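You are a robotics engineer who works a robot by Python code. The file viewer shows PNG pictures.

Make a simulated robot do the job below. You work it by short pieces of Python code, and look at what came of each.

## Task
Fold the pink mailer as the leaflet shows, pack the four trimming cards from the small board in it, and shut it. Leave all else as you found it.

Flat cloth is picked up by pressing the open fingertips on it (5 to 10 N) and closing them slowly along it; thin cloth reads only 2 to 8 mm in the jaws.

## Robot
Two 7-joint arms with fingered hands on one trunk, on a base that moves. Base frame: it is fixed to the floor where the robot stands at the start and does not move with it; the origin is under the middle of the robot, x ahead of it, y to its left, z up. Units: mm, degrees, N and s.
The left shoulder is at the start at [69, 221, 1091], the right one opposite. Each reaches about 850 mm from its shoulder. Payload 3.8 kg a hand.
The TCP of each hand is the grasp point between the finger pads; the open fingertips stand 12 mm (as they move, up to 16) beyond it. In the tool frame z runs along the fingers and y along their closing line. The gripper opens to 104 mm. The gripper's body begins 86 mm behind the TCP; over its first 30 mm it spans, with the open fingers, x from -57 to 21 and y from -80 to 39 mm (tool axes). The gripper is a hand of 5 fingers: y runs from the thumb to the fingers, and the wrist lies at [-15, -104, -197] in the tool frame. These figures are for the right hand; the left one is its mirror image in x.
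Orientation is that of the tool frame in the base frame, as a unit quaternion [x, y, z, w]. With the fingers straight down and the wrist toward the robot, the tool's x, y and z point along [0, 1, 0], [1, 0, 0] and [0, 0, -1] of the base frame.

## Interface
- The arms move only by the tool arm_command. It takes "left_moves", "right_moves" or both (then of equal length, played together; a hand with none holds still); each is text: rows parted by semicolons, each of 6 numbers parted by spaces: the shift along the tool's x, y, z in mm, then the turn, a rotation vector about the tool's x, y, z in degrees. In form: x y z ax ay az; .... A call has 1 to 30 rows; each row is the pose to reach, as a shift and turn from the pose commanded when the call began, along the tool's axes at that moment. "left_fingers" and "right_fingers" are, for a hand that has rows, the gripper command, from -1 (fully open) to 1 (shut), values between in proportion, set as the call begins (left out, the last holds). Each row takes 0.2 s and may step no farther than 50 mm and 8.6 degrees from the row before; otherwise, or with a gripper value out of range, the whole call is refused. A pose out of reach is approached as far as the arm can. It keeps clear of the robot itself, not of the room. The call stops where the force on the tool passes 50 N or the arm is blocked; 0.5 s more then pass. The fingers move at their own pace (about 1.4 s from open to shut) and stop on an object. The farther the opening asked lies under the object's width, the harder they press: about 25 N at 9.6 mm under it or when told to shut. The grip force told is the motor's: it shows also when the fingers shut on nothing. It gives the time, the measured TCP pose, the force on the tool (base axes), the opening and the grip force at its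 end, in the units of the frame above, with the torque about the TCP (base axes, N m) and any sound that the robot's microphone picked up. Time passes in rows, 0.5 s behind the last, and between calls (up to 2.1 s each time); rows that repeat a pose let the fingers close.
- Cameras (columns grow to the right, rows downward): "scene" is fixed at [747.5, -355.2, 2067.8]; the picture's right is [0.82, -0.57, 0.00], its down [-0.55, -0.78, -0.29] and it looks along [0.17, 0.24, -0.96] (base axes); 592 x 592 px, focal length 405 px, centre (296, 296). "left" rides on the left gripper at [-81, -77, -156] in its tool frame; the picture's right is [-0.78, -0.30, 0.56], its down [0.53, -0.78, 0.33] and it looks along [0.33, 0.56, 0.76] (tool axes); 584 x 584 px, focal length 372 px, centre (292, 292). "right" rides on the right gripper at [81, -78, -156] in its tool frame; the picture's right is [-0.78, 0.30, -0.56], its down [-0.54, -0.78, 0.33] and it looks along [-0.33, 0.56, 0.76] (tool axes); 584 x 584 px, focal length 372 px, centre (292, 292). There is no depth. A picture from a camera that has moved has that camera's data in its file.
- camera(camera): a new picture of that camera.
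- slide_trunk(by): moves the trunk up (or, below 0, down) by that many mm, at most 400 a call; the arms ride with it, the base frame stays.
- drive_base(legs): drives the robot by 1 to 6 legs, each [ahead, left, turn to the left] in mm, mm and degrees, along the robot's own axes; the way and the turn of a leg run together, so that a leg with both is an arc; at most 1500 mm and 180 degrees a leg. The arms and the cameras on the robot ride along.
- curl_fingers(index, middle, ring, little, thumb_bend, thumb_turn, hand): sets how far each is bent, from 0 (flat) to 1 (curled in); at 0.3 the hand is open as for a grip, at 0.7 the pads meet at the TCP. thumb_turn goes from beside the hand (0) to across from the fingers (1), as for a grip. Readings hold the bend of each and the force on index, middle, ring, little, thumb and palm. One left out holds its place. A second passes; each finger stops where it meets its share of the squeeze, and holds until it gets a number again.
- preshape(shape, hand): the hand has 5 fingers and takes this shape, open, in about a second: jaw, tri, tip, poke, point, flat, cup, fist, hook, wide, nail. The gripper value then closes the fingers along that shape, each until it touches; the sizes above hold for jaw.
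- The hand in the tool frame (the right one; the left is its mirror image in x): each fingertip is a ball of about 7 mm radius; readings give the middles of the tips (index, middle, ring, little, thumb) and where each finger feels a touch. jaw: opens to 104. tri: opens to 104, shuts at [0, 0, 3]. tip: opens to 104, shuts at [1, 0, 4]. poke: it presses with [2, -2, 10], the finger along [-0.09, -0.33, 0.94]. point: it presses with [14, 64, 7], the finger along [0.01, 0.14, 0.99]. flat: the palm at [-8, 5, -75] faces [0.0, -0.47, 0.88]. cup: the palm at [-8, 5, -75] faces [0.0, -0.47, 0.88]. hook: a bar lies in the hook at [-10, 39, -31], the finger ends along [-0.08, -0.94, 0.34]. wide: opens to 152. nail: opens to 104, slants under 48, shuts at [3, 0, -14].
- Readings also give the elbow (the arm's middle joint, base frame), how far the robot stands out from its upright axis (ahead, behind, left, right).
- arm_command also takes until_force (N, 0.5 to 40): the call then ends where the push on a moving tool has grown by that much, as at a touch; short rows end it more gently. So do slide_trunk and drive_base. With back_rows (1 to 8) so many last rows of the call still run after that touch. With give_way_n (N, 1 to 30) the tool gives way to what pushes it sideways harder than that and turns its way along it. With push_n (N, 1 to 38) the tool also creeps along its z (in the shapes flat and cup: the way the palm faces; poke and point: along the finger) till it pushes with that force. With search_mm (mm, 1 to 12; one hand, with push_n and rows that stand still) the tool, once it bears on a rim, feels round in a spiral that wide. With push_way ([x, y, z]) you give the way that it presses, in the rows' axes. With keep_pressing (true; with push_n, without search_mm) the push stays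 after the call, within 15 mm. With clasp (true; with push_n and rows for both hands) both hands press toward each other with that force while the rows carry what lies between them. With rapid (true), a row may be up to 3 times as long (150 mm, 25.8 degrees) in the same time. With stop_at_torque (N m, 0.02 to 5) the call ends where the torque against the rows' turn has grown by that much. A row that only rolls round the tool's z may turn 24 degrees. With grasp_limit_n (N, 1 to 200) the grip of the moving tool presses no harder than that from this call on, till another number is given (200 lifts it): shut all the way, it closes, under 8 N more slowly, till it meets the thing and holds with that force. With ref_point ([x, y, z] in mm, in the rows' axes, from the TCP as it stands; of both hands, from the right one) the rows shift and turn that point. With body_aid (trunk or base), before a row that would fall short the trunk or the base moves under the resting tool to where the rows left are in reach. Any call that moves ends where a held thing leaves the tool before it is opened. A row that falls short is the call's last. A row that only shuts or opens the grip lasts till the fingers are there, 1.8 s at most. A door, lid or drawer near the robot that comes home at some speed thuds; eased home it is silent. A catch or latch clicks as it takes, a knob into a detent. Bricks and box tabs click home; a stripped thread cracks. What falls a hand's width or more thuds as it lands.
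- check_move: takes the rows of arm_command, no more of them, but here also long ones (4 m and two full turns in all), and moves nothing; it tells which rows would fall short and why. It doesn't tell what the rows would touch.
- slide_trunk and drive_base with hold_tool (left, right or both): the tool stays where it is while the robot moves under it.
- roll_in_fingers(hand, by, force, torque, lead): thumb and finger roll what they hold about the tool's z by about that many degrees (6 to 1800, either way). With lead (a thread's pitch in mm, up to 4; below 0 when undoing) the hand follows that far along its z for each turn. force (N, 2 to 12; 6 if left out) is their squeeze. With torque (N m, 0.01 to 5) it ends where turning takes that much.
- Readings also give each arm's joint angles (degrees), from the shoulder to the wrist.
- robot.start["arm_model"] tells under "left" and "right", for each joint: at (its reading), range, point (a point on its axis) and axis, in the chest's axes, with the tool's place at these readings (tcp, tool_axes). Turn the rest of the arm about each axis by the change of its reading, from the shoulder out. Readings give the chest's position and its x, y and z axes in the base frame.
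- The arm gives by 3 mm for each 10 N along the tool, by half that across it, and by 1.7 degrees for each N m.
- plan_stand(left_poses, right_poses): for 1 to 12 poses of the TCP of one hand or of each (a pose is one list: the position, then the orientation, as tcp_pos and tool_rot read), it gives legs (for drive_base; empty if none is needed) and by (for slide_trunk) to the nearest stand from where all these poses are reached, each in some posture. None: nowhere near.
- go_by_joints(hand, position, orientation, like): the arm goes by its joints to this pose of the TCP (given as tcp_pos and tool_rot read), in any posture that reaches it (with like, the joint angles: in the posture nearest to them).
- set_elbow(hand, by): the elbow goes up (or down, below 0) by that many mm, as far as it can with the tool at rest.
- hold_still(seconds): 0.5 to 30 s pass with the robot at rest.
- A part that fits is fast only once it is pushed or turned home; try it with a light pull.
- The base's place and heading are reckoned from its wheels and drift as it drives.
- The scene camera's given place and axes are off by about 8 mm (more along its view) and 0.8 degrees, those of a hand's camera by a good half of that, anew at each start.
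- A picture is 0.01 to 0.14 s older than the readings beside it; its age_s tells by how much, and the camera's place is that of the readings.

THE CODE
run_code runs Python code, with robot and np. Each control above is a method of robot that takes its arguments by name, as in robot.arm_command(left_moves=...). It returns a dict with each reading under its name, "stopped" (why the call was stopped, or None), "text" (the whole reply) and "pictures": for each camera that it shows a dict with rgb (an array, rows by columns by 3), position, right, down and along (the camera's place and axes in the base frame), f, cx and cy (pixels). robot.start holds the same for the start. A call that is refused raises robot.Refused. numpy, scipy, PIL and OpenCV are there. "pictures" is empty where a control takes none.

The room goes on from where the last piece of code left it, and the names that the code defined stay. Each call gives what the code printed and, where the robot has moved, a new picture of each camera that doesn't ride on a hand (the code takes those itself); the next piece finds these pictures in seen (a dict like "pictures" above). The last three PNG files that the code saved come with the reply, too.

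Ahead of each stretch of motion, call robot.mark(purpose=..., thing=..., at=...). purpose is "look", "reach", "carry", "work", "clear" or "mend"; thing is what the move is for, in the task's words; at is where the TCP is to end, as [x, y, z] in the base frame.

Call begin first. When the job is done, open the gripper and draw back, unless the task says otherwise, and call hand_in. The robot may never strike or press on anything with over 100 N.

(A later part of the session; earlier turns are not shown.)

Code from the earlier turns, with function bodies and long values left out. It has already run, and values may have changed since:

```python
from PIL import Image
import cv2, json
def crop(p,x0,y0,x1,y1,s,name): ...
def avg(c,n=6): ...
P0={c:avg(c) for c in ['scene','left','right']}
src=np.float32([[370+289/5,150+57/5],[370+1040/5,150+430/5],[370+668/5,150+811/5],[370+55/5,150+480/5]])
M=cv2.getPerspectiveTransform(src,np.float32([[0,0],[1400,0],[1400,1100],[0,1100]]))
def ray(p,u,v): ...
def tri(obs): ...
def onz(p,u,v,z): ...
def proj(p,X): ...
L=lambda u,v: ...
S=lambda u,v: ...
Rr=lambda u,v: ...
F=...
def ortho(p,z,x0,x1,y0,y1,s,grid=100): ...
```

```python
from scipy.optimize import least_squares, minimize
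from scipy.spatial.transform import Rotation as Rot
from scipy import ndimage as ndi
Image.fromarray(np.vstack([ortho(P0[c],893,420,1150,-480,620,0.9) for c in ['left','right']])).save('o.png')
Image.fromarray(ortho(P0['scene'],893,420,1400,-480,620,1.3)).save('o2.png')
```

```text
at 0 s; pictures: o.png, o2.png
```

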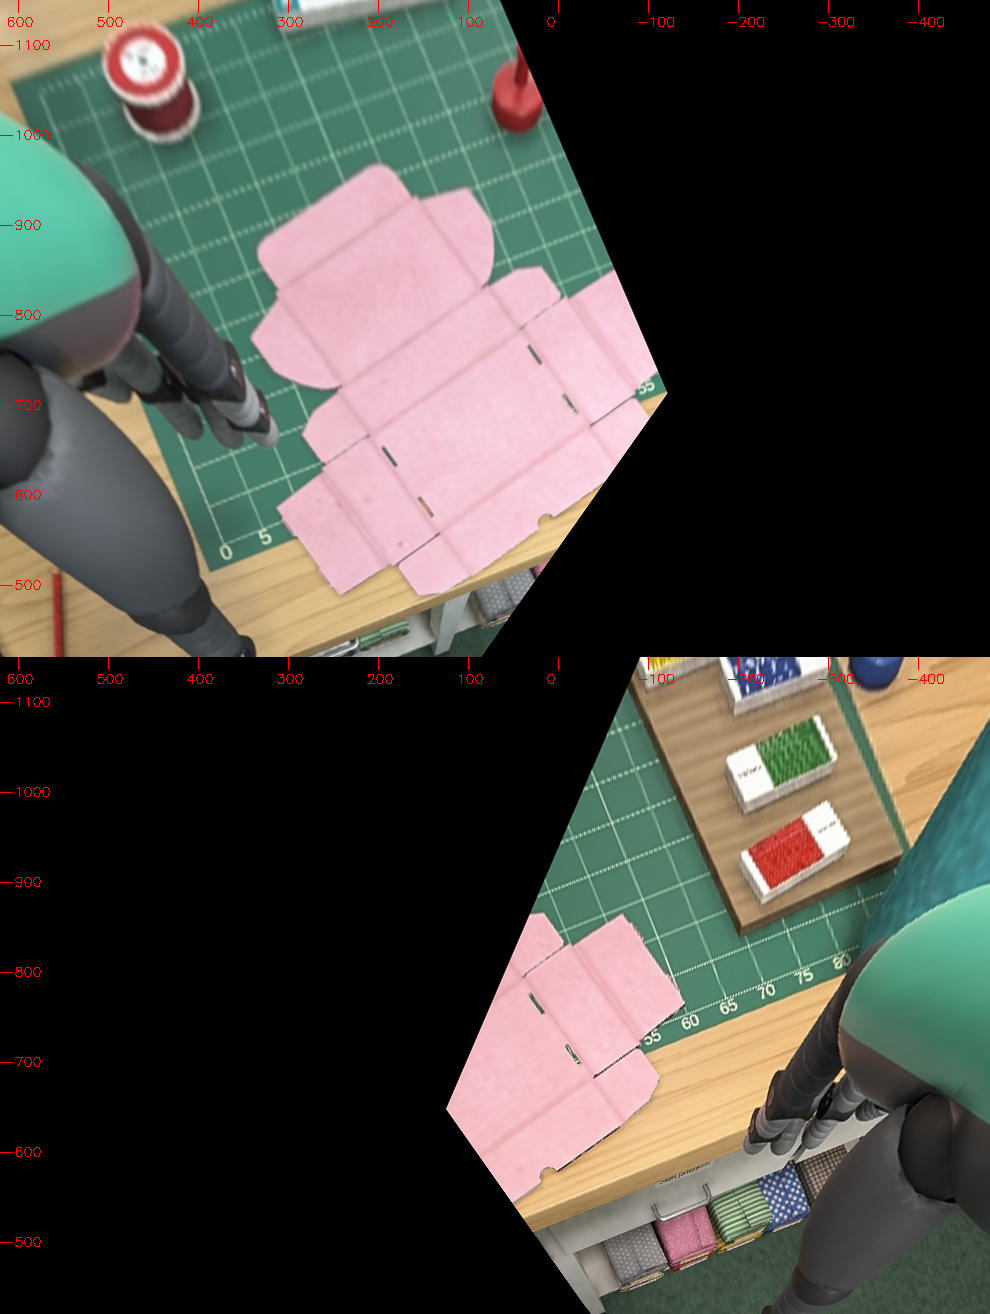

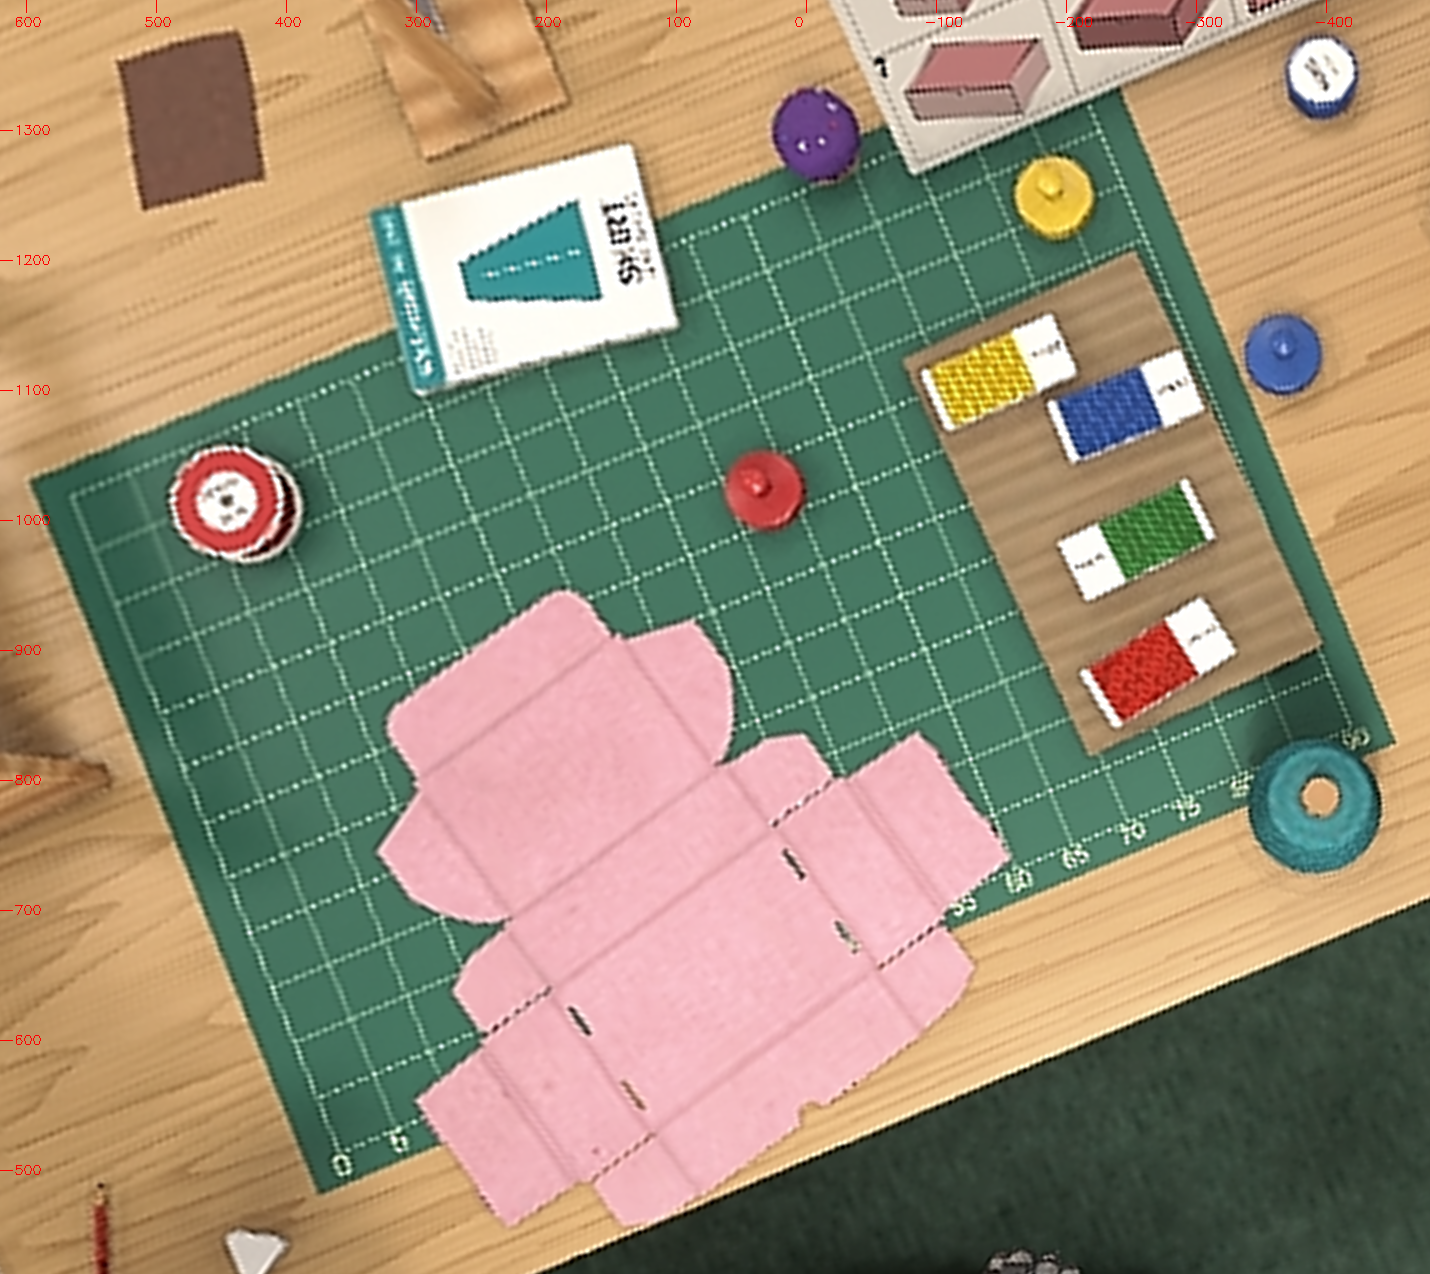

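```python
def corr(p,c):
    # c: 3 shift in camera axes (mm), 3 rotation (deg) in camera axes
    B=np.c_[p['right'],p['down'],p['along']]
    U,_,Vt=np.linalg.svd(B);B=U@Vt
    B2=B@Rot.from_rotvec(np.radians(c[3:6])).as_matrix()
    q=dict(p);q['position']=np.array(p['position'])+B@c[:3];q['right'],q['down'],q['along']=B2.T;return q
def matpt(m,ij):
    x,y,th,pa,pb,z=m;t=np.radians(th);a=np.array([np.sin(t),-np.cos(t),0]);b=np.array([np.cos(t),np.sin(t),0])
    ij=np.atleast_2d(ij);return np.array([x,y,z])+ij[:,:1]*pa*a+ij[:,1:]*pb*b
def samp(img,uv): return ndi.map_coordinates(img,[uv[...,1]-0.5,uv[...,0]-0.5],order=1,mode='constant')
def gridobs(p,m,w=3):
    rgb=p['rgb'].astype(float);g=ndi.gaussian_filter(rgb.mean(2),0.7)
    sm=ndi.gaussian_filter(rgb,(1.5,1.5,0));green=((sm[...,1]>sm[...,0]+18)&(sm[...,1]>sm[...,2]+5)&(sm[...,1]<165)).astype(float)
    out=[]
    for ax in (0,1):
        for i in range(19 if ax==0 else 13):
            for j in np.arange(0.5,12 if ax==0 else 18,1):
                ij=np.array([[i,j-.25],[i,j+.25]]) if ax==0 else np.array([[j-.25,i],[j+.25,i]])
                X=matpt(m,ij)
                if ((X-p['position'])@p['along']).min()<30: continue
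                e=proj(p,X)
                if e.min()<8 or e.max()>p['rgb'].shape[0]-8: continue
                d=e[1]-e[0];n=np.array([-d[1],d[0]])/np.linalg.norm(d)
                s=np.arange(-w-2,w+2.01,0.25)
                uv=e[0]+np.linspace(0,1,12)[:,None,None]*d+s[None,:,None]*n
                if samp(green,uv).mean()<0.97: continue
                pr=samp(g,uv).mean(0);k=np.argmax(pr[8:-8])+8
                if pr[k]-max(pr[k-8],pr[k+8])<6: continue
                o=s[k]+0.25*0.5*(pr[k-1]-pr[k+1])/(pr[k-1]-2*pr[k]+pr[k+1]-1e-9)
                out.append((ij,e.mean(0)+o*n))
    return out
def gridres(p,m,obs):
    if not obs: return np.zeros(0)
    e0=proj(p,matpt(m,np.array([o[0][0] for o in obs])));e1=proj(p,matpt(m,np.array([o[0][1] for o in obs])));q=np.array([o[1] for o in obs])
    d=e1-e0;d/=np.linalg.norm(d,axis=1)[:,None];return (q-e0)[:,0]*-d[:,1]+(q-e0)[:,1]*d[:,0]
a22=np.array([np.sin(np.radians(22)),-np.cos(np.radians(22))])
init={'scene':[515.4,358.5,22.6,46.8,45.6,893],'left':[550,373,22,46.3,45.3,893],'right':[*(np.array([755.6,-142])-12*45.7*a22),22,45.7,45.3,893]}
GO={}
for c in init:
    m=np.array(init[c],float);cc=np.zeros(6)
    for it in range(6):
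        ob=gridobs(corr(P0[c],cc),m,w=4 if it<3 else 2)
        r=least_squares(lambda x:np.r_[gridres(corr(P0[c],x[5:]),np.r_[x[:5],893],ob)/0.3,x[5:8]/5,x[8:]/0.6],np.r_[m[:5],cc],loss='soft_l1')
        m=np.r_[r.x[:5],893];cc=r.x[5:]
    GO[c]=ob;print(c,len(ob),m,np.round(cc,2).tolist(),np.median(abs(gridres(corr(P0[c],cc),m,ob))))
cs=['scene','left','right']
def f(x):
    R=[]
    for i,c in enumerate(cs):
        cc=x[6+6*i:12+6*i];R+=[gridres(corr(P0[c],cc),x[:6],GO[c])/0.3,cc[:3]/([6,6,10] if i==0 else 3.5),cc[3:]/(0.6 if i==0 else 0.35)]
    return np.concatenate(R)
r=least_squares(f,np.r_[540,365,22,46,45.3,893,np.zeros(18)]);r=least_squares(f,r.x,loss='soft_l1')
np.set_printoptions(precision=2)
print(r.x[:6],'\n',r.x[6:].reshape(3,6));print(np.sqrt(np.diag(np.linalg.inv(r.jac.T@r.jac)))[:6])
MAT=r.x[:6];CC={c:r.x[6+6*i:12+6*i] for i,c in enumerate(cs)}
for c in cs: print(c,np.median(abs(gridres(corr(P0[c],CC[c]),MAT,GO[c]))))
for k,o in F.items():
    print(k,*tri([(corr(p,CC[[c for c in cs if P0[c] is p][0]]),u,v) for p,u,v in o]))
```

```text
scene 209 [537.8 357.6  22.7  46.8  45.8 893. ] [0.0, 0.0, -0.0, 0.65, 0.88, -0.16] 0.08007793320046042
left 105 [546.3 365.   22.3  46.   45.  893. ] [-0.0, 0.0, 0.0, 0.5, 0.44, -0.64] 0.10307552339278292
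right 37 [540.1 358.9  22.2  45.5  44.  893. ] [0.0, -0.0, -0.0, -0.65, 0.28, -0.62] 0.06583379422010438
[549.54 370.53  22.1   46.94  45.92 885.49] 
 [[-1.04 -7.82  7.5   0.67  1.05  0.41]
 [-0.68  1.92 -0.11  0.6   0.5  -0.5 ]
 [ 4.11  1.24  1.05 -0.4   0.17 -0.46]]
[3.87 4.9  0.4  0.44 0.44 4.58]
scene 0.08014478331825625
left 0.09959869827316536
right 0.08670879773256912
sLR [648.95 184.08 888.24] [0.3, 0.3]
sLF [591.99 143.25 888.19] [0.4, 0.4]
sRR [767.16  19.17 888.43] [0.5, 0.8, 0.3]
sRF [710.47 -21.63 888.25] [0.5, 0.9, 0.5]
bLR [674.28 207.32 886.75] [0.1, 0.1]
bLF [562.38 127.72 888.37] [0.3, 0.3]
bRR [796.07  33.97 888.89] [1.6, 1.0, 1.2]
bRF [686.42 -44.98 887.83] [0.3, 0.2, 0.3]
LinR [589.08 309.52 889.75] [0.1, 0.1]
LinF [492.19 239.33 887.94] [0.6, 0.6]
RinR [866.58 -77.68 889.45] [0.5, 0.5]
RinF [ 772.06 -146.96  886.77] [0.3, 0.3]
backtopL [726.46 237.44 891.24] [0.2, 0.2]
backtopR [844.39  77.86 888.47] [1.0, 1.0]
lidL [829.58 309.1  887.  ] [0.5, 0.5]
lidR [942.93 149.82 888.87] [2.6, 2.6]
notchL [568.62  14.78 888.35] [0.5, 1.1, 1.2]
notchR [581.96  -3.13 886.97] [0.4, 1.0, 0.8]
earRRtip [835.83 -11.55 888.3 ] [0.4, 0.4, 0.1]
wingL [779.54 338.65 888.87] [0.1, 0.1]
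wingR [955.08  94.18 889.27] [0.3, 0.3]
fwL [516.36  91.07 882.47] [0.5, 0.5]
fwR [638.35 -79.07 885.76] [0.2, 0.2]
at 0 s; pictures: none, as the robot has not moved
```

```python
C0={c:corr(P0[c],CC[c]) for c in cs}
def frame(o,th):
    t=np.radians(th);return np.array(o,float),np.array([[np.sin(t),np.cos(t),0],[-np.cos(t),np.sin(t),0],[0,0,1]])
# box frame: a right, b away from robot, origin centre of floor
BO,BR=frame([679.8,81.0,888.3],35.5)
def B2W(p): return BO+np.asarray(p,float)@BR.T
def W2B(p): return (np.asarray(p,float)-BO)@BR
def orthoB(p,a0,a1,b0,b1,s,z=0,step=20):
    W=int((a1-a0)*s);H=int((b1-b0)*s)
    A,Bb=np.meshgrid(a0+np.arange(W)/s,b1-np.arange(H)/s)
    uv=proj(p,B2W(np.c_[A.ravel(),Bb.ravel(),np.full(A.size,z)])).astype(np.float32)-0.5
    im=cv2.remap(p['rgb'],uv[:,0].reshape(H,W),uv[:,1].reshape(H,W),cv2.INTER_CUBIC)
    for a in range(int(np.ceil(a0/step))*step,int(a1),step):
        x=int((a-a0)*s);cv2.line(im,(x,0),(x,8),(255,255,0),1);cv2.putText(im,str(a),(x-14,20),0,0.38,(255,255,0),1)
    for b in range(int(np.ceil(b0/step))*step,int(b1),step):
        y=int((b1-b)*s);cv2.line(im,(0,y),(8,y),(255,255,0),1);cv2.putText(im,str(b),(10,y+4),0,0.38,(255,255,0),1)
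    return im
Image.fromarray(orthoB(C0['left'],-250,250,-200,330,3)).save('o.png')
Image.fromarray(orthoB(C0['right'],-30,250,-220,140,4)).save('o2.png')
a=Image.fromarray(P0['right']['rgb']);b=Image.fromarray(P0['left']['rgb'])
T=[a.crop((205,420,305,520)),a.crop((280,210,380,310)),b.crop((270,430,370,530)),b.crop((190,220,290,320))]
Image.fromarray(np.hstack([np.array(t.resize((450,450),Image.LANCZOS)) for t in T])).save('tips.png')
for k,o in F.items(): print(k,W2B(tri([(C0[[c for c in cs if P0[c] is p][0]],u,v) for p,u,v in o])[0]))
```

```text
sLR [-101.83   34.75   -0.06]
sLF [-101.67  -35.34   -0.11]
sRR [101.06  35.22   0.13]
sRF [101.36 -34.63  -0.05]
bLR [-106.05   68.87   -1.55]
bLF [-106.22  -68.47    0.07]
bRR [105.81  67.35   0.59]
bRF [106.41 -67.76  -0.47]
LinR [-238.73   58.84    1.45]
LinF [-237.84  -60.79   -0.36]
RinR [237.65  59.91   1.15]
RinF [239.16 -57.27  -1.53]
backtopL [-100.27  128.83    2.94]
backtopR [ 98.14 132.17   0.17]
lidL [-98.72 254.39  -1.3 ]
lidR [ 96.77 254.18   0.57]
notchL [ -10.66 -128.97    0.05]
notchR [  11.67 -128.51   -1.33]
earRRtip [165.96  73.28  -0.  ]
wingL [-151.84  230.82    0.57]
wingR [149.13 231.76   0.97]
fwL [-103.11 -127.21   -5.83]
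fwR [ 106.24 -126.7    -2.54]
at 0 s; pictures: o.png, o2.png, tips.png
```

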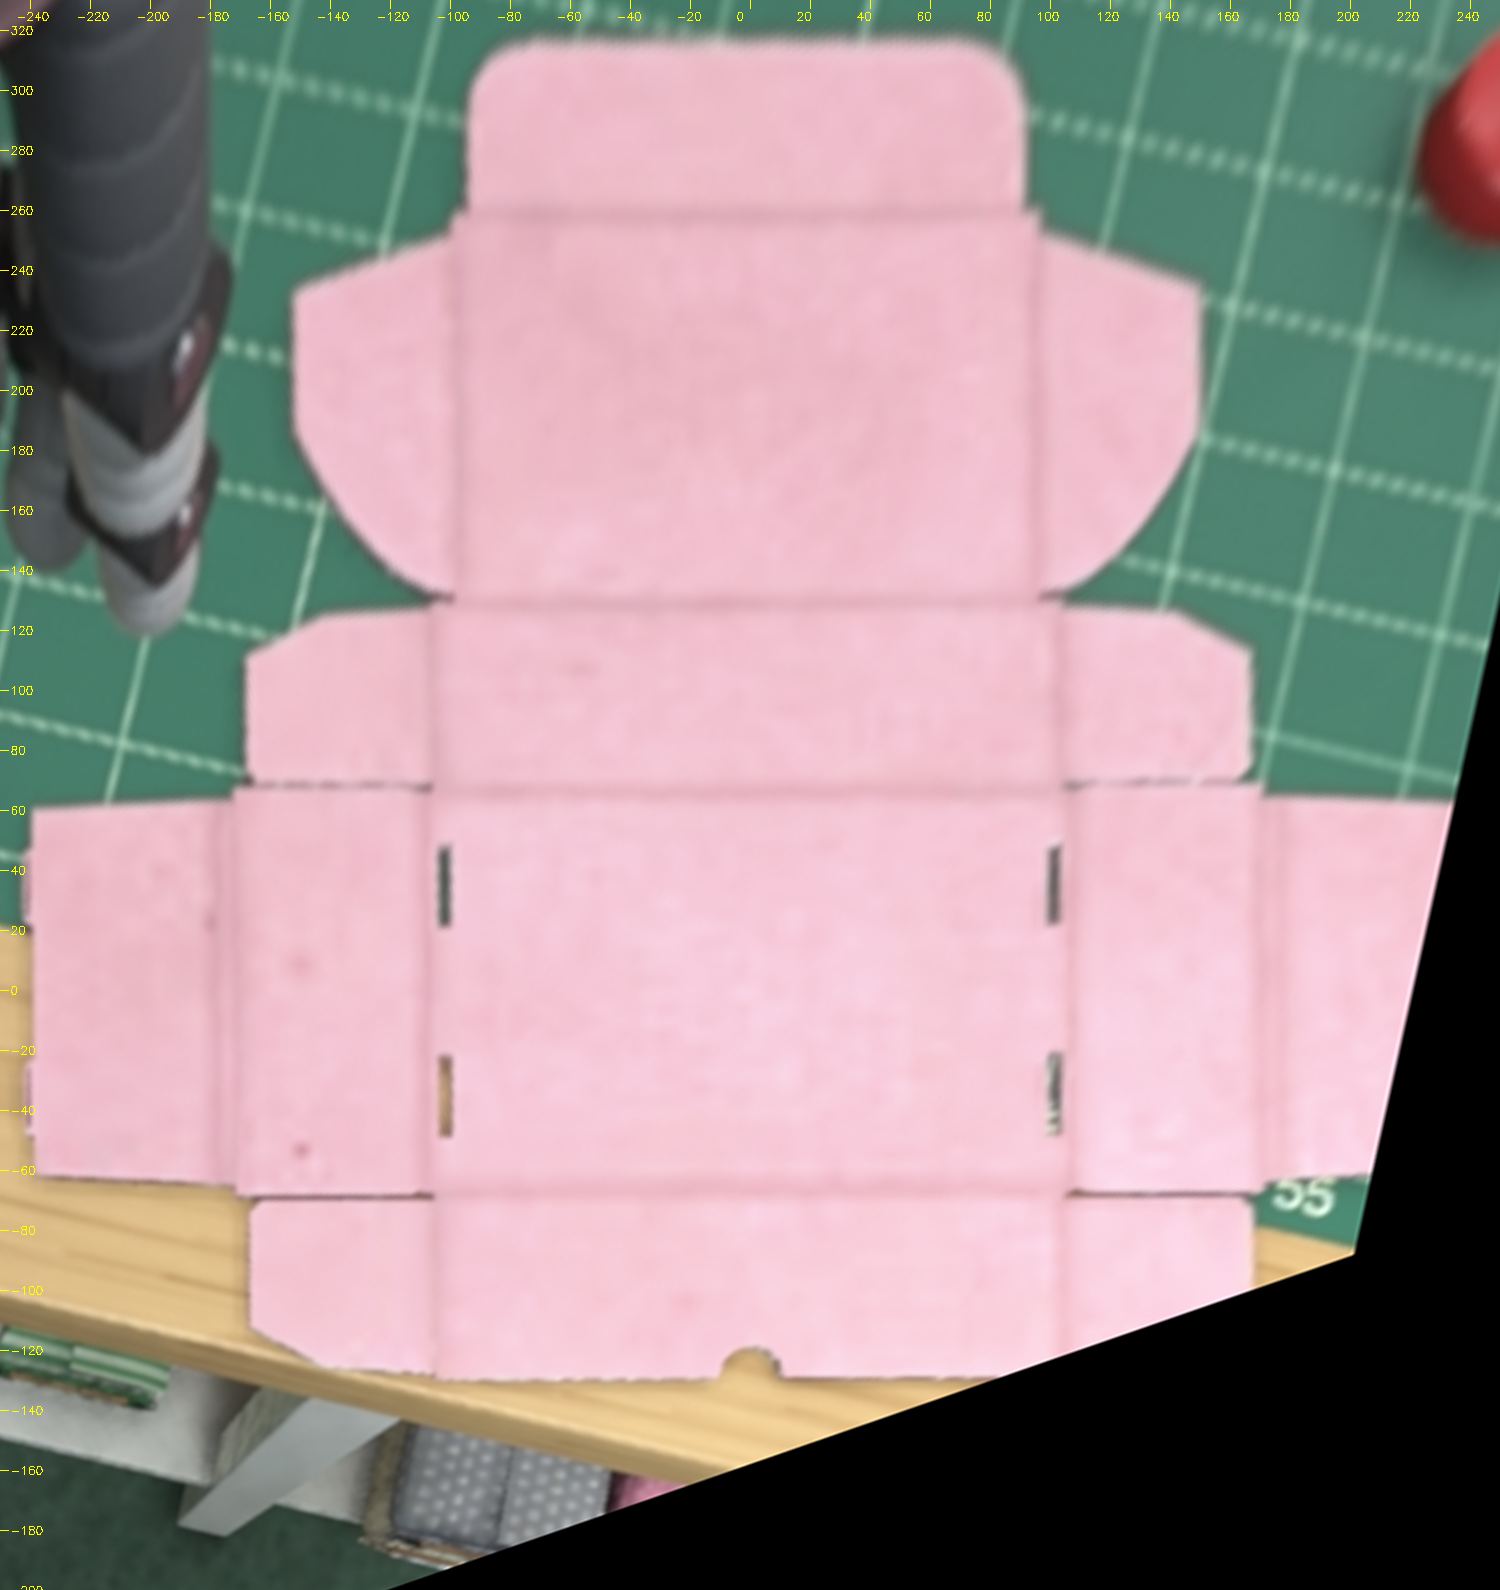

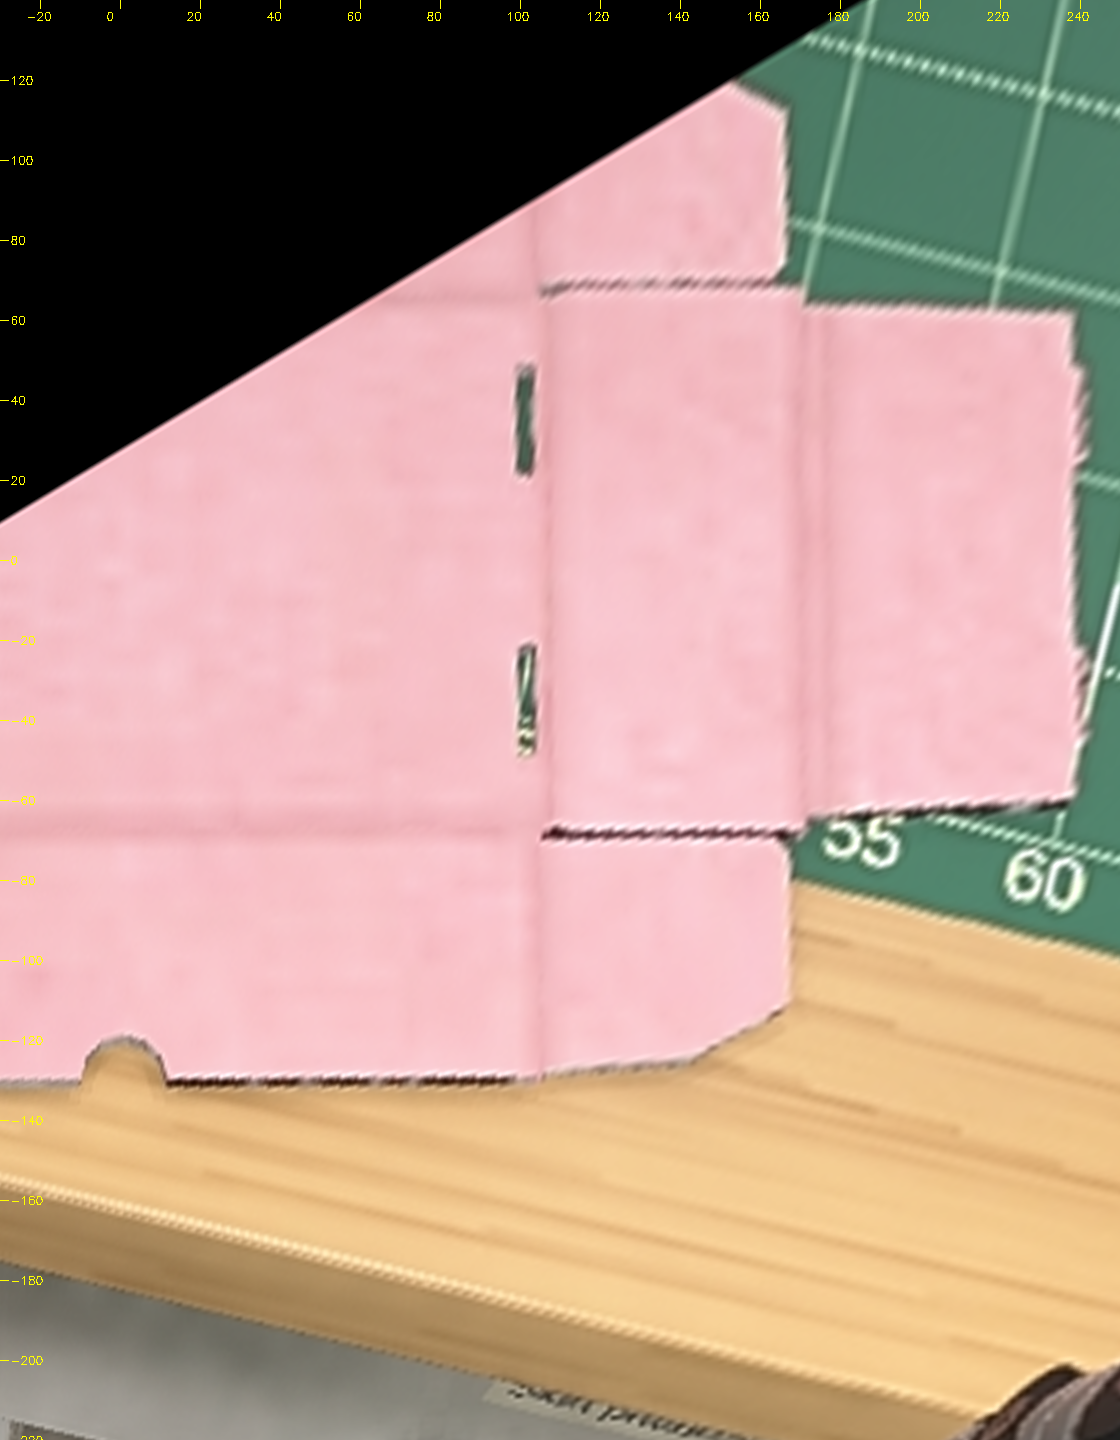

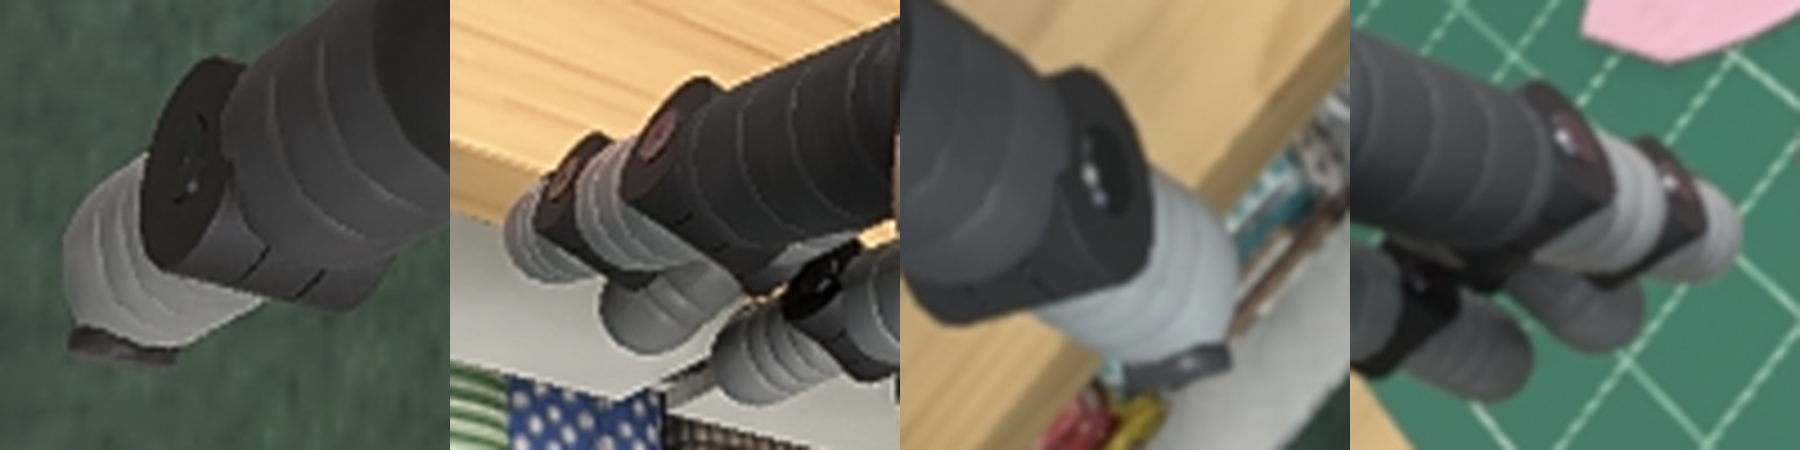

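```python
st=robot.start
def toolcam(p,pos,quat):
    Rm=Rot.from_quat(quat).as_matrix();q=dict(p)
    q['position']=Rm.T@(np.array(p['position'])-pos)
    for k in ('right','down','along'): q[k]=Rm.T@p[k]
    return q
tc=toolcam(C0['right'],np.array(st['right_tcp_pos']),st['right_tool_rot'])
im=cv2.resize(P0['right']['rgb'],None,fx=2.5,fy=2.5,interpolation=cv2.INTER_CUBIC)
im=(255*(im/255.)**0.7).astype(np.uint8)
for t in st['right_fingertips']:
    u=proj(tc,t)[0]*2.5;cv2.circle(im,tuple(u.astype(int)),int(2.5*7*372/((np.array(t)-tc['position'])@tc['along'])),(255,0,0),1)
for y in range(-80,81,20):
    for z in range(-120,21,20):
        u=proj(tc,[6,y,z])[0]*2.5
        if abs(u).max()<3000: cv2.circle(im,tuple(u.astype(int)),2,(255,255,0),-1);cv2.putText(im,f'{y},{z}',tuple(u.astype(int)+3),0,0.38,(255,255,0),1)
Image.fromarray(im[400:,400:]).save('h.png')
tl=toolcam(C0['left'],np.array(st['left_tcp_pos']),st['left_tool_rot'])
print(proj(tc,st['right_fingertips']),proj(tl,st['left_fingertips']))
crop(P0['scene'],0,370,200,592,5,'s.png')
```

```text
[[304.25 268.69]
 [325.56 284.89]
 [348.94 297.2 ]
 [388.93 303.49]
 [235.1  484.71]] [[273.9  271.98]
 [253.5  287.54]
 [227.91 297.39]
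 [186.41 305.28]
 [333.22 485.51]]
at 0 s; pictures: h.png, s.png
```

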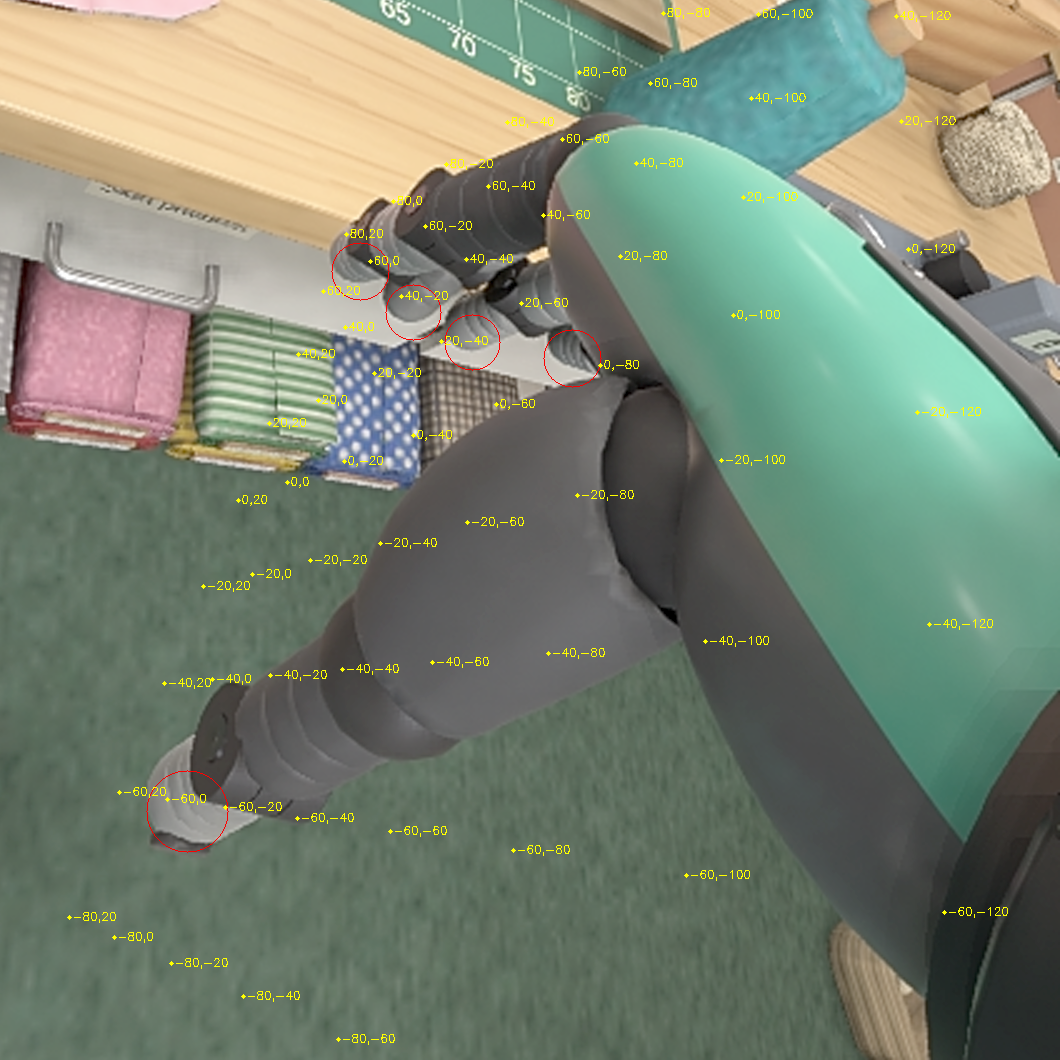

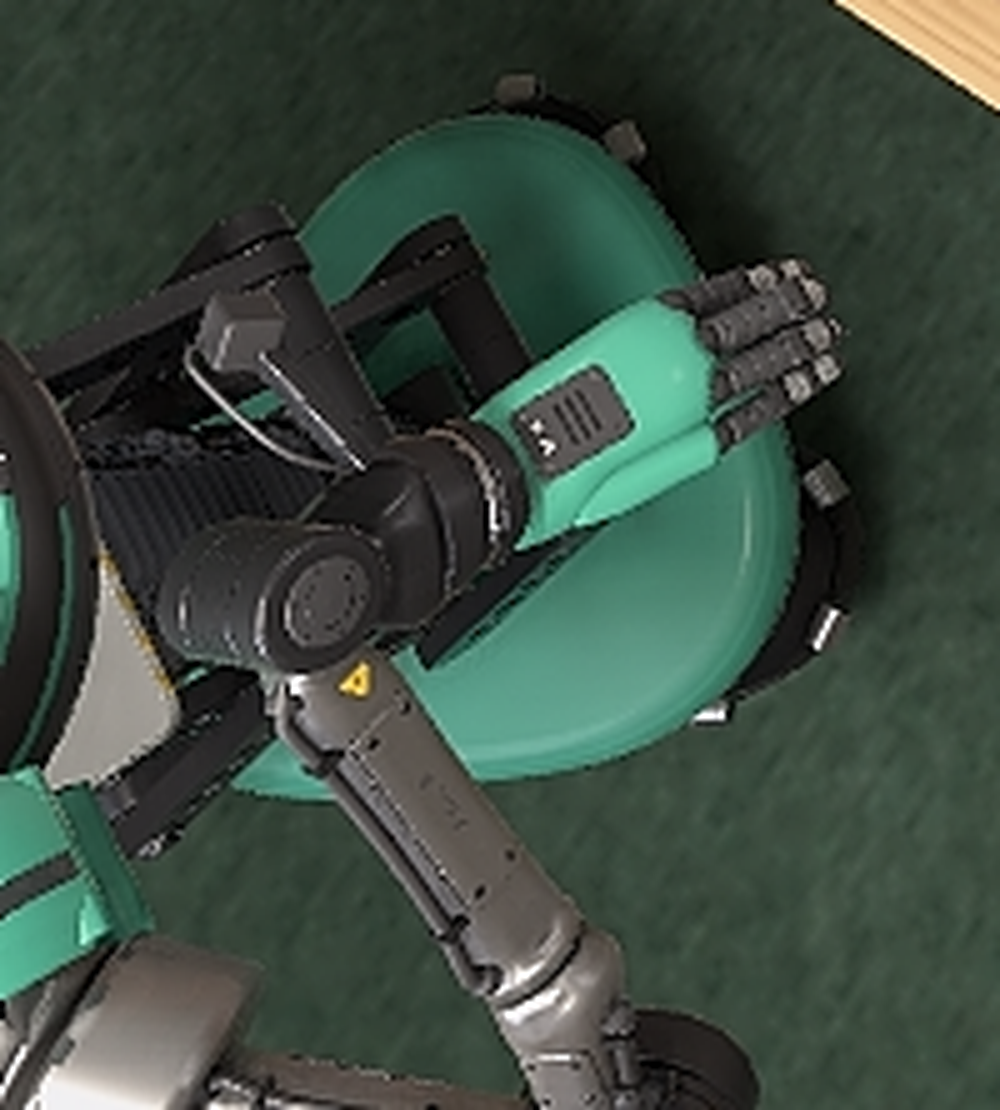

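```python
def tool2w(r,h,p): return np.array(r[h+'_tcp_pos'])+Rot.from_quat(r[h+'_tool_rot']).apply(p)
TIP={'right':[(0,303.3,262.2,1.5),(1,324.4,277.8,1.5),(2,349.3,288.9,1.5),(4,236,480,4)],'left':[(0,266.2,271.6,1.5),(1,244.9,287.8,1.5),(2,219.6,298.2,1.5),(4,326.7,491,4)]}
def f2(x):
    R=[f(x)]
    for i,c in ((1,'left'),(2,'right')):
        p=corr(P0[c],x[6+6*i:12+6*i])
        for k,u,v,s in TIP[c]: R.append((proj(p,tool2w(st,c,st[c+'_fingertips'][k]))[0]-[u,v])/s)
    # blank's slots seen by all
    Cc={c:corr(P0[c],x[6+6*i:12+6*i]) for i,c in enumerate(cs)}
    for k in ('sLR','sLF','sRR','sRF'):
        ob=[(Cc[[c for c in cs if P0[c] is p][0]],u,v) for p,u,v in F[k]];X=tri(ob)[0]
        for p,u,v in ob: R.append((proj(p,X)[0]-[u,v])/0.5)
    return np.concatenate(R)
r=least_squares(f2,r.x,loss='soft_l1')
print(r.x[:6],'\n',r.x[6:].reshape(3,6));print(np.sqrt(np.diag(np.linalg.inv(r.jac.T@r.jac)))[:6])
MAT=r.x[:6];CC={c:r.x[6+6*i:12+6*i] for i,c in enumerate(cs)};C0={c:corr(P0[c],CC[c]) for c in cs}
def T0(o): return tri([(C0[[c for c in cs if P0[c] is p][0]],u,v) for p,u,v in o])[0]
sl={k:T0(F[k]) for k in ('sLR','sLF','sRR','sRF')};cen=np.mean(list(sl.values()),0);d=sl['sRR']+sl['sRF']-sl['sLR']-sl['sLF']
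TH=np.degrees(np.arctan2(d[0],-d[1]));print(cen,TH,np.linalg.norm(d)/2)
BO,BR=frame(cen,TH)
for k,o in F.items(): print(k,W2B(T0(o)),end='; ')
print()
for u,v in [(515,75),(640,140),(845,485),(862,570),(840,635),(710,722)]: print('wheel',onz(C0['scene'],u/5,370+v/5,80))
for u,v in [(480,115),(620,175),(700,270),(795,480),(790,600),(650,755),(450,780)]: print('shell',onz(C0['scene'],u/5,370+v/5,250))
for u,v in [(290,205),(460,215),(490,260)]: print('knee',onz(C0['scene'],u/5,370+v/5,500),onz(C0['scene'],u/5,370+v/5,700))
e=[onz(C0['scene'],80+u/3.5,120+v/3.5,MAT[5]) for u,v in [(0,672),(718,1153)]];print('edge',e,np.degrees(np.arctan2(e[1][0]-e[0][0],e[0][1]-e[1][1])),W2B(e))
print('handle',[onz(C0['right'],u/1.6-584,v/1.6,z) for u,v in [(1275,443)] for z in (800,750,700)])
print('shelf',[onz(C0['right'],u/1.6-584,v/1.6,z) for u,v in [(1240,540),(960,528)] for z in (0,150,300)])
```

```text
[550.29 367.5   21.93  47.04  46.02 881.07] 
 [[ 1.05 -2.22  7.9   0.69  1.11  0.57]
 [ 3.57  2.05  1.76  0.71  0.57 -0.37]
 [ 4.29  4.65  3.47 -0.58  0.23 -0.32]]
[2.06 2.04 0.15 0.29 0.29 3.01]
[679.8   77.27 883.82] 35.50480526543696 203.33018121918127
sLR [-101.64   35.11   -0.07]; sLF [-101.69  -35.11   -0.18]; sRR [101.62  34.98   0.23]; sRF [101.71 -34.98   0.02]; bLR [-105.75   69.3    -1.55]; bLF [-106.35  -68.28   -0.02]; bRR [106.49  67.16   0.7 ]; bRF [106.67 -68.2   -0.43]; LinR [-238.71   59.62    1.54]; LinF [-238.2   -60.22   -0.33]; RinR [238.67  59.27   1.23]; RinF [239.84 -58.17  -1.47]; backtopL [-99.77 129.36   2.97]; backtopR [ 99.08 132.13   0.17]; lidL [-97.83 255.17  -1.26]; lidR [ 98.09 254.38   0.61]; notchL [ -10.94 -129.16    0.15]; notchR [  11.46 -128.76   -1.26]; earRRtip [166.82  72.92   0.07]; wingL [-151.12  231.7     0.62]; wingR [150.49 231.77   1.01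]; fwL [-103.41 -127.15   -6.  ]; fwR [ 106.33 -127.25   -2.57]; 
wheel [136.04 315.09  80.  ]
wheel [202.83 192.55  80.  ]
wheel [ 205.1  -181.93   80.  ]
wheel [ 181.56 -251.46   80.  ]
wheel [ 139.03 -285.44   80.  ]
wheel [  12.7  -278.56   80.  ]
shell [148.42 245.07 250.  ]
shell [221.83 130.   250.  ]
shell [238.88  21.52 250.  ]
shell [ 220.67 -169.12  250.  ]
shell [ 172.   -245.13  250.  ]
shell [  26.18 -277.57  250.  ]
shell [-109.36 -200.57  250.  ]
knee [ 88.97 185.97 500.  ] [173.78 117.02 700.  ]
knee [186.32 106.82 500.  ] [258.66  48.   700.  ]
knee [189.3   65.63 500.  ] [261.26  12.09 700.  ]
edge [array([430.07, 277.  , 881.07]), array([ 703.81, -397.85,  881.07])] 22.078796272652806 [[-307.64  -87.3    -2.76]
 [ 400.72 -256.39   -2.76]]
handle [array([ 585.6 , -166.67,  800.  ]), array([ 615.32, -175.69,  750.  ]), array([ 645.03, -184.72,  700.  ])]
shelf [array([ 818.95, -343.81,    0.  ]), array([ 760.5 , -312.58,  150.  ]), array([ 702.05, -281.36,  300.  ]), array([599.54,  73.17,   0.  ]), array([568.92,  51.51, 150.  ]), array([538.3 ,  29.86, 300.  ])]
at 0 s; pictures: none, as the robot has not moved
```

```python
X,e=tri([(C0['right'],517,170),(C0['scene'],316,422.9)]);print('cone top',X,W2B(X),e);CONE=X
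AM=st['arm_model']
def fk(h,q,chest):
    m=AM[h];Rm=np.eye(3);t=np.zeros(3);pts=[]
    for i in range(7):
        p=np.array(m['point'][i]);pts.append(Rm@p+t)
        Ri=Rot.from_rotvec(np.array(m['axis'][i])/np.linalg.norm(m['axis'][i])*np.radians(q[i]-m['at'][i])).as_matrix()
        t=t+Rm@(p-Ri@p);Rm=Rm@Ri
    cp,cR=chest
    return cp+cR@(Rm@np.array(m['tcp'])+t),cR@Rm@np.array(m['tool_axes']).T,np.array([cp+cR@p for p in pts])
def chest_of(r): return np.array(r['chest position']),np.array(r['chest axes']).T
def ik(h,pos,Rm,chest,q0=None):
    m=AM[h];rg=np.array(m['range']);q0=np.array(m['at'] if q0 is None else q0,float);q0=np.clip(q0,rg[:,0]+1,rg[:,1]-1)
    def g(q):
        p,R_,_=fk(h,q,chest);return np.r_[p-pos,200*Rot.from_matrix(Rm.T@R_).as_rotvec(),0.01*(q-q0)]
    s=least_squares(g,q0,bounds=(rg[:,0],rg[:,1]));return s.x,np.linalg.norm(s.fun[:6]),fk(h,s.x,chest)[2]
R0=np.array([[-1,0,0],[0,1,0],[0,0,-1.]])  # tool axes in box frame, fingers down, wrist to robot
def ori(yaw=0,pitch=0,roll=0):
    # pitch>0: tool z tips forward (thumb lower); roll>0: tool z tips to the hand's left... about forward axis
    return Rot.from_euler('z',yaw,degrees=True).as_matrix()@Rot.from_euler('x',pitch,degrees=True).as_matrix()@Rot.from_euler('y',roll,degrees=True).as_matrix()@R0
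print(ori(0,30)[:,2],ori(0,0,30)[:,2],ori(90)[:,1])
def chest_at(a,b,dz,yaw=0):
    cp,cR=chest_of(st);Z=Rot.from_euler('z',TH+yaw,degrees=True).as_matrix();o=B2W([a,b,0]);o[2]=dz
    return o+Z@cp,Z@cR
tests={'holdL':('left',[-100,-10,10],ori(-90)),'front':('right',[60,-110,5],ori(0,15)),'front2':('right',[60,0,50],ori(0,15)),'wingfar':('right',[105,235,5],ori(-20,-10)),'tuck':('right',[60,296,5],ori(0,-10)),
'lidup':('right',[105,20,180],ori(0,10)),'side':('right',[220,0,5],ori(90,15)),'side2':('right',[100,0,130],ori(90,0)),'side3':('right',[100,0,30],ori(90,0)),'yellow':('right',[427,224,20],ori(-13,0))}
for dz in (100,160,220):
    ch=chest_at(0,-500,dz);print('dz',dz)
    for k,(h,p,Rm) in tests.items():
        q,e,pts=ik(h,B2W(p),BR@Rm,ch,[40,40,-20,90,60,-60,40]);print('  ',k,round(e,1),q.round(),W2B(pts[3]).round())
```

```text
cone top [ 805.43 -386.18 1037.9 ] [ 450.23 -166.89  154.07] [0.6, 0.6]
[ 0.    0.5  -0.87] [-0.5   0.   -0.87] [-1.  0.  0.]
dz 100
   holdL 0.0 [ 49.  35. -36.  99.  79. -85. -50.] [-375. -264.  123.]
   front 0.0 [ 23.  35. -57. 141. -18. -92.  62.] [ 369. -366.   63.]
   front2 0.0 [ 41.  30. -50. 127.   0. -90.  56.] [ 348. -286.   87.]
   wingfar 0.0 [ 84.  -1. -49.  26.  27. -70.  44.] [ 192. -149.  237.]
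   tuck 42.5 [ 88.  -9. -37.  11.  24. -51.  19.] [ 159. -149.  262.]
   lidup 0.0 [  63.   34.  -41.  126.   29. -104.   53.] [ 370. -221.  168.]
   side 0.0 [ 37.  38. -13.  87.  93. -93. -74.] [ 398. -308.  109.]
   side2 0.0 [ 62.  32. -32.  99.  84. -97. -41.] [ 363. -221.  161.]
   side3 0.0 [ 52.  34. -36.  97.  80. -87. -49.] [ 370. -252.  130.]
   yellow 0.0 [ 71.  36. -35.  47.  41. -60.  11.] [ 378. -208.  202.]
dz 160
   holdL 0.0 [ 45.  34. -38.  94.  77. -79. -56.] [-370. -277.  169.]
   front 0.0 [ 15.  35. -57. 134. -25. -81.  64.] [ 369. -401.  116.]
   front2 0.0 [ 33.  29. -50. 122.  -7. -81.  57.] [ 346. -319.  127.]
   wingfar 4.5 [ 84.  -7. -49.  11.  26. -58.  42.] [ 163. -154.  297.]
   tuck 51.7 [ 83.  -8. -42.  11.  27. -45.  22.] [ 160. -155.  295.]
   lidup 0.0 [ 53.  35. -43. 127.  21. -97.  53.] [ 375. -250.  196.]
   side 0.0 [ 34.  36. -15.  80.  91. -89. -82.] [ 389. -314.  158.]
   side2 0.0 [ 55.  34. -34.  99.  81. -91. -46.] [ 369. -241.  201.]
   side3 0.0 [ 47.  33. -38.  93.  77. -81. -55.] [ 367. -266.  175.]
   yellow 0.0 [ 69.  32. -36.  39.  41. -51.   9.] [ 363. -204.  249.]
dz 220
   holdL 0.0 [ 42.  32. -40.  87.  75. -74. -62.] [-360. -285.  215.]
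   front 0.0 [ 10.  33. -56. 124. -31. -72.  68.] [ 362. -423.  170.]
   front2 0.0 [ 27.  28. -50. 115. -14. -72.  59.] [ 339. -345.  173.]
   wingfar 17.4 [ 78.  -7. -44.  11.  19. -50.  45.] [ 165. -162.  329.]
   tuck 65.6 [ 77.  -8. -41.  11.  23. -38.  24.] [ 162. -162.  329.]
   lidup 0.0 [ 44.  36. -44. 125.  14. -89.  53.] [ 376. -281.  229.]
   side 0.0 [ 34.  33. -17.  71.  89. -86. -90.] [ 374. -312.  208.]
   side2 0.0 [ 50.  34. -36.  96.  79. -85. -51.] [ 370. -257.  245.]
   side3 0.0 [ 44.  32. -40.  87.  75. -76. -61.] [ 358. -276.  221.]
   yellow 0.0 [ 73.  24. -36.  17.  44. -39.  -1.] [ 325. -181.  317.]
at 0 s; pictures: none, as the robot has not moved
```

```python
for z in (0,200,450,700): print(z,onz(C0['right'],497,540,z),onz(C0['right'],520,560,z))
Image.fromarray(ortho(C0['right'],0,-400,900,-1300,300,0.6)).save('o.png')
crop(P0['right'],440,480,584,584,5,'r.png')
```

```text
0 [  698.62 -2088.8      0.  ] [  664.95 -2281.16     0.  ]
200 [  641.03 -1752.11   200.  ] [  613.06 -1911.94   200.  ]
450 [  569.06 -1331.23   450.  ] [  548.2  -1450.41   450.  ]
700 [ 497.08 -910.36  700.  ] [ 483.34 -988.88  700.  ]
at 0 s; pictures: o.png, r.png
```

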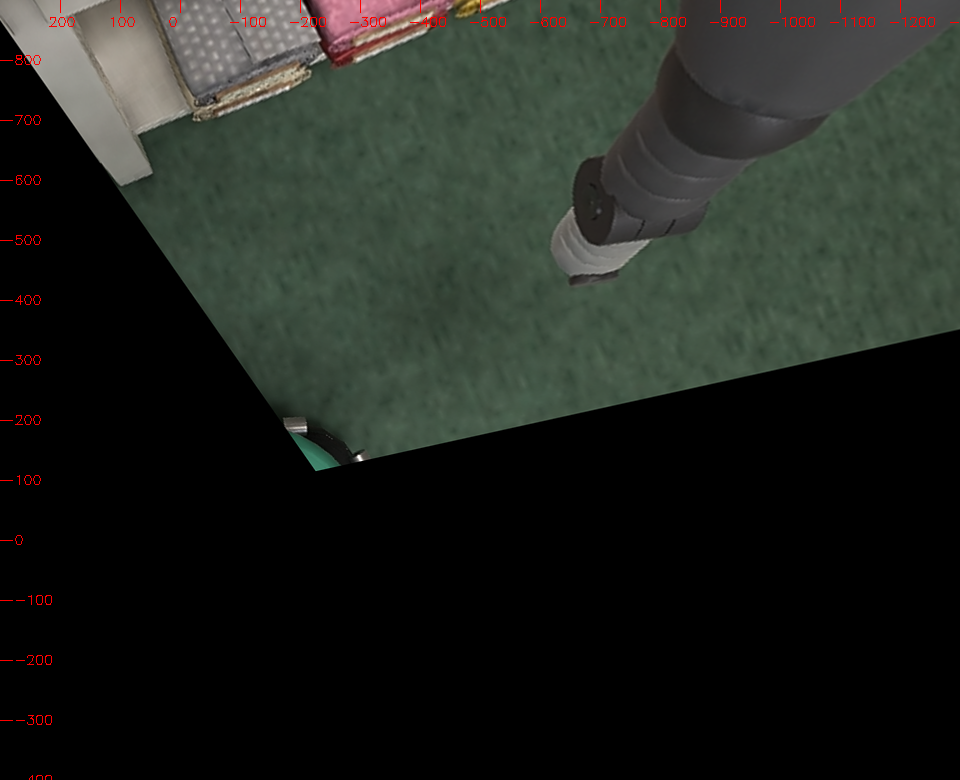

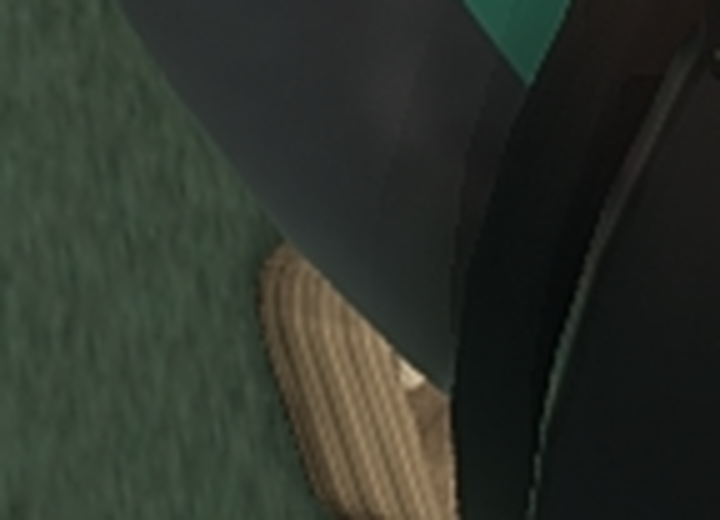

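```python
robot.mark(purpose='reach',thing='pink mailer',at=B2W([-100,-10,10]).round().tolist())
r1=robot.slide_trunk(by=150);print(r1['text'])
```

```text
time_s: 2.4
left_tcp_pos: [434.2, 225.3, 1244.2]
left_tool_rot: [0.707, 0.707, -0.002, -0.002]
left_wrist_force: [-0.1, -0.3, 0.8]
left_wrist_torque: [0.03, 0.0, 0.0]
left_opening: 103.7
left_gripper_force: 0.0
left_shape: jaw
left_bend: [0.3, 0.3, 0.3, 0.3, 0.3, 0.97]
left_finger forces: [0.0, 0.0, 0.0, 0.1, 0.0, 0.0]
left_fingertips: [[-6.7, 58.0, 2.9], [10.3, 58.3, 4.0], [27.3, 60.2, -0.3], [43.6, 56.8, -19.9], [0.4, -58.9, 1.8]]
left_joint angles: [71.0, 50.3, -27.9, 120.2, 64.6, -114.1, 45.0]
left_elbow: [216.3, 436.0, 1206.5]
right_tcp_pos: [434.4, -172.3, 1178.2]
right_tool_rot: [0.707, 0.707, -0.001, -0.001]
right_wrist_force: [-0.3, 0.3, 0.0]
right_wrist_torque: [0.0, 0.02, 0.0]
right_opening: 103.6
right_gripper_force: 0.0
right_shape: jaw
right_bend: [0.3, 0.3, 0.3, 0.3, 0.3, 0.97]
right_finger forces: [0.1, 0.0, 0.0, 0.1, 0.0, 0.0]
right_fingertips: [[6.1, 58.2, 3.1], [-11.5, 58.6, 3.9], [-27.9, 58.8, 0.3], [-43.2, 56.9, -18.9], [0.6, -60.2, 2.2]]
right_joint angles: [62.7, 45.9, -33.2, 126.8, 55.2, -110.9, 51.9]
right_elbow: [223.0, -417.0, 1169.0]
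trunk travel left (down, up): [-325.0, 131.0]
robot x, y, heading: [-1.8, -1.1, -0.1]
stands out: [511.0, 316.0, 517.0, 496.0]
chest position: [-17.1, 0.7, 1254.9]
chest axes: [[0.9989, 0.0, -0.0466], [0.0, 1.0, 0.0001], [0.0466, -0.0001, 0.9989]]
at 2 s; pictures: scene
```

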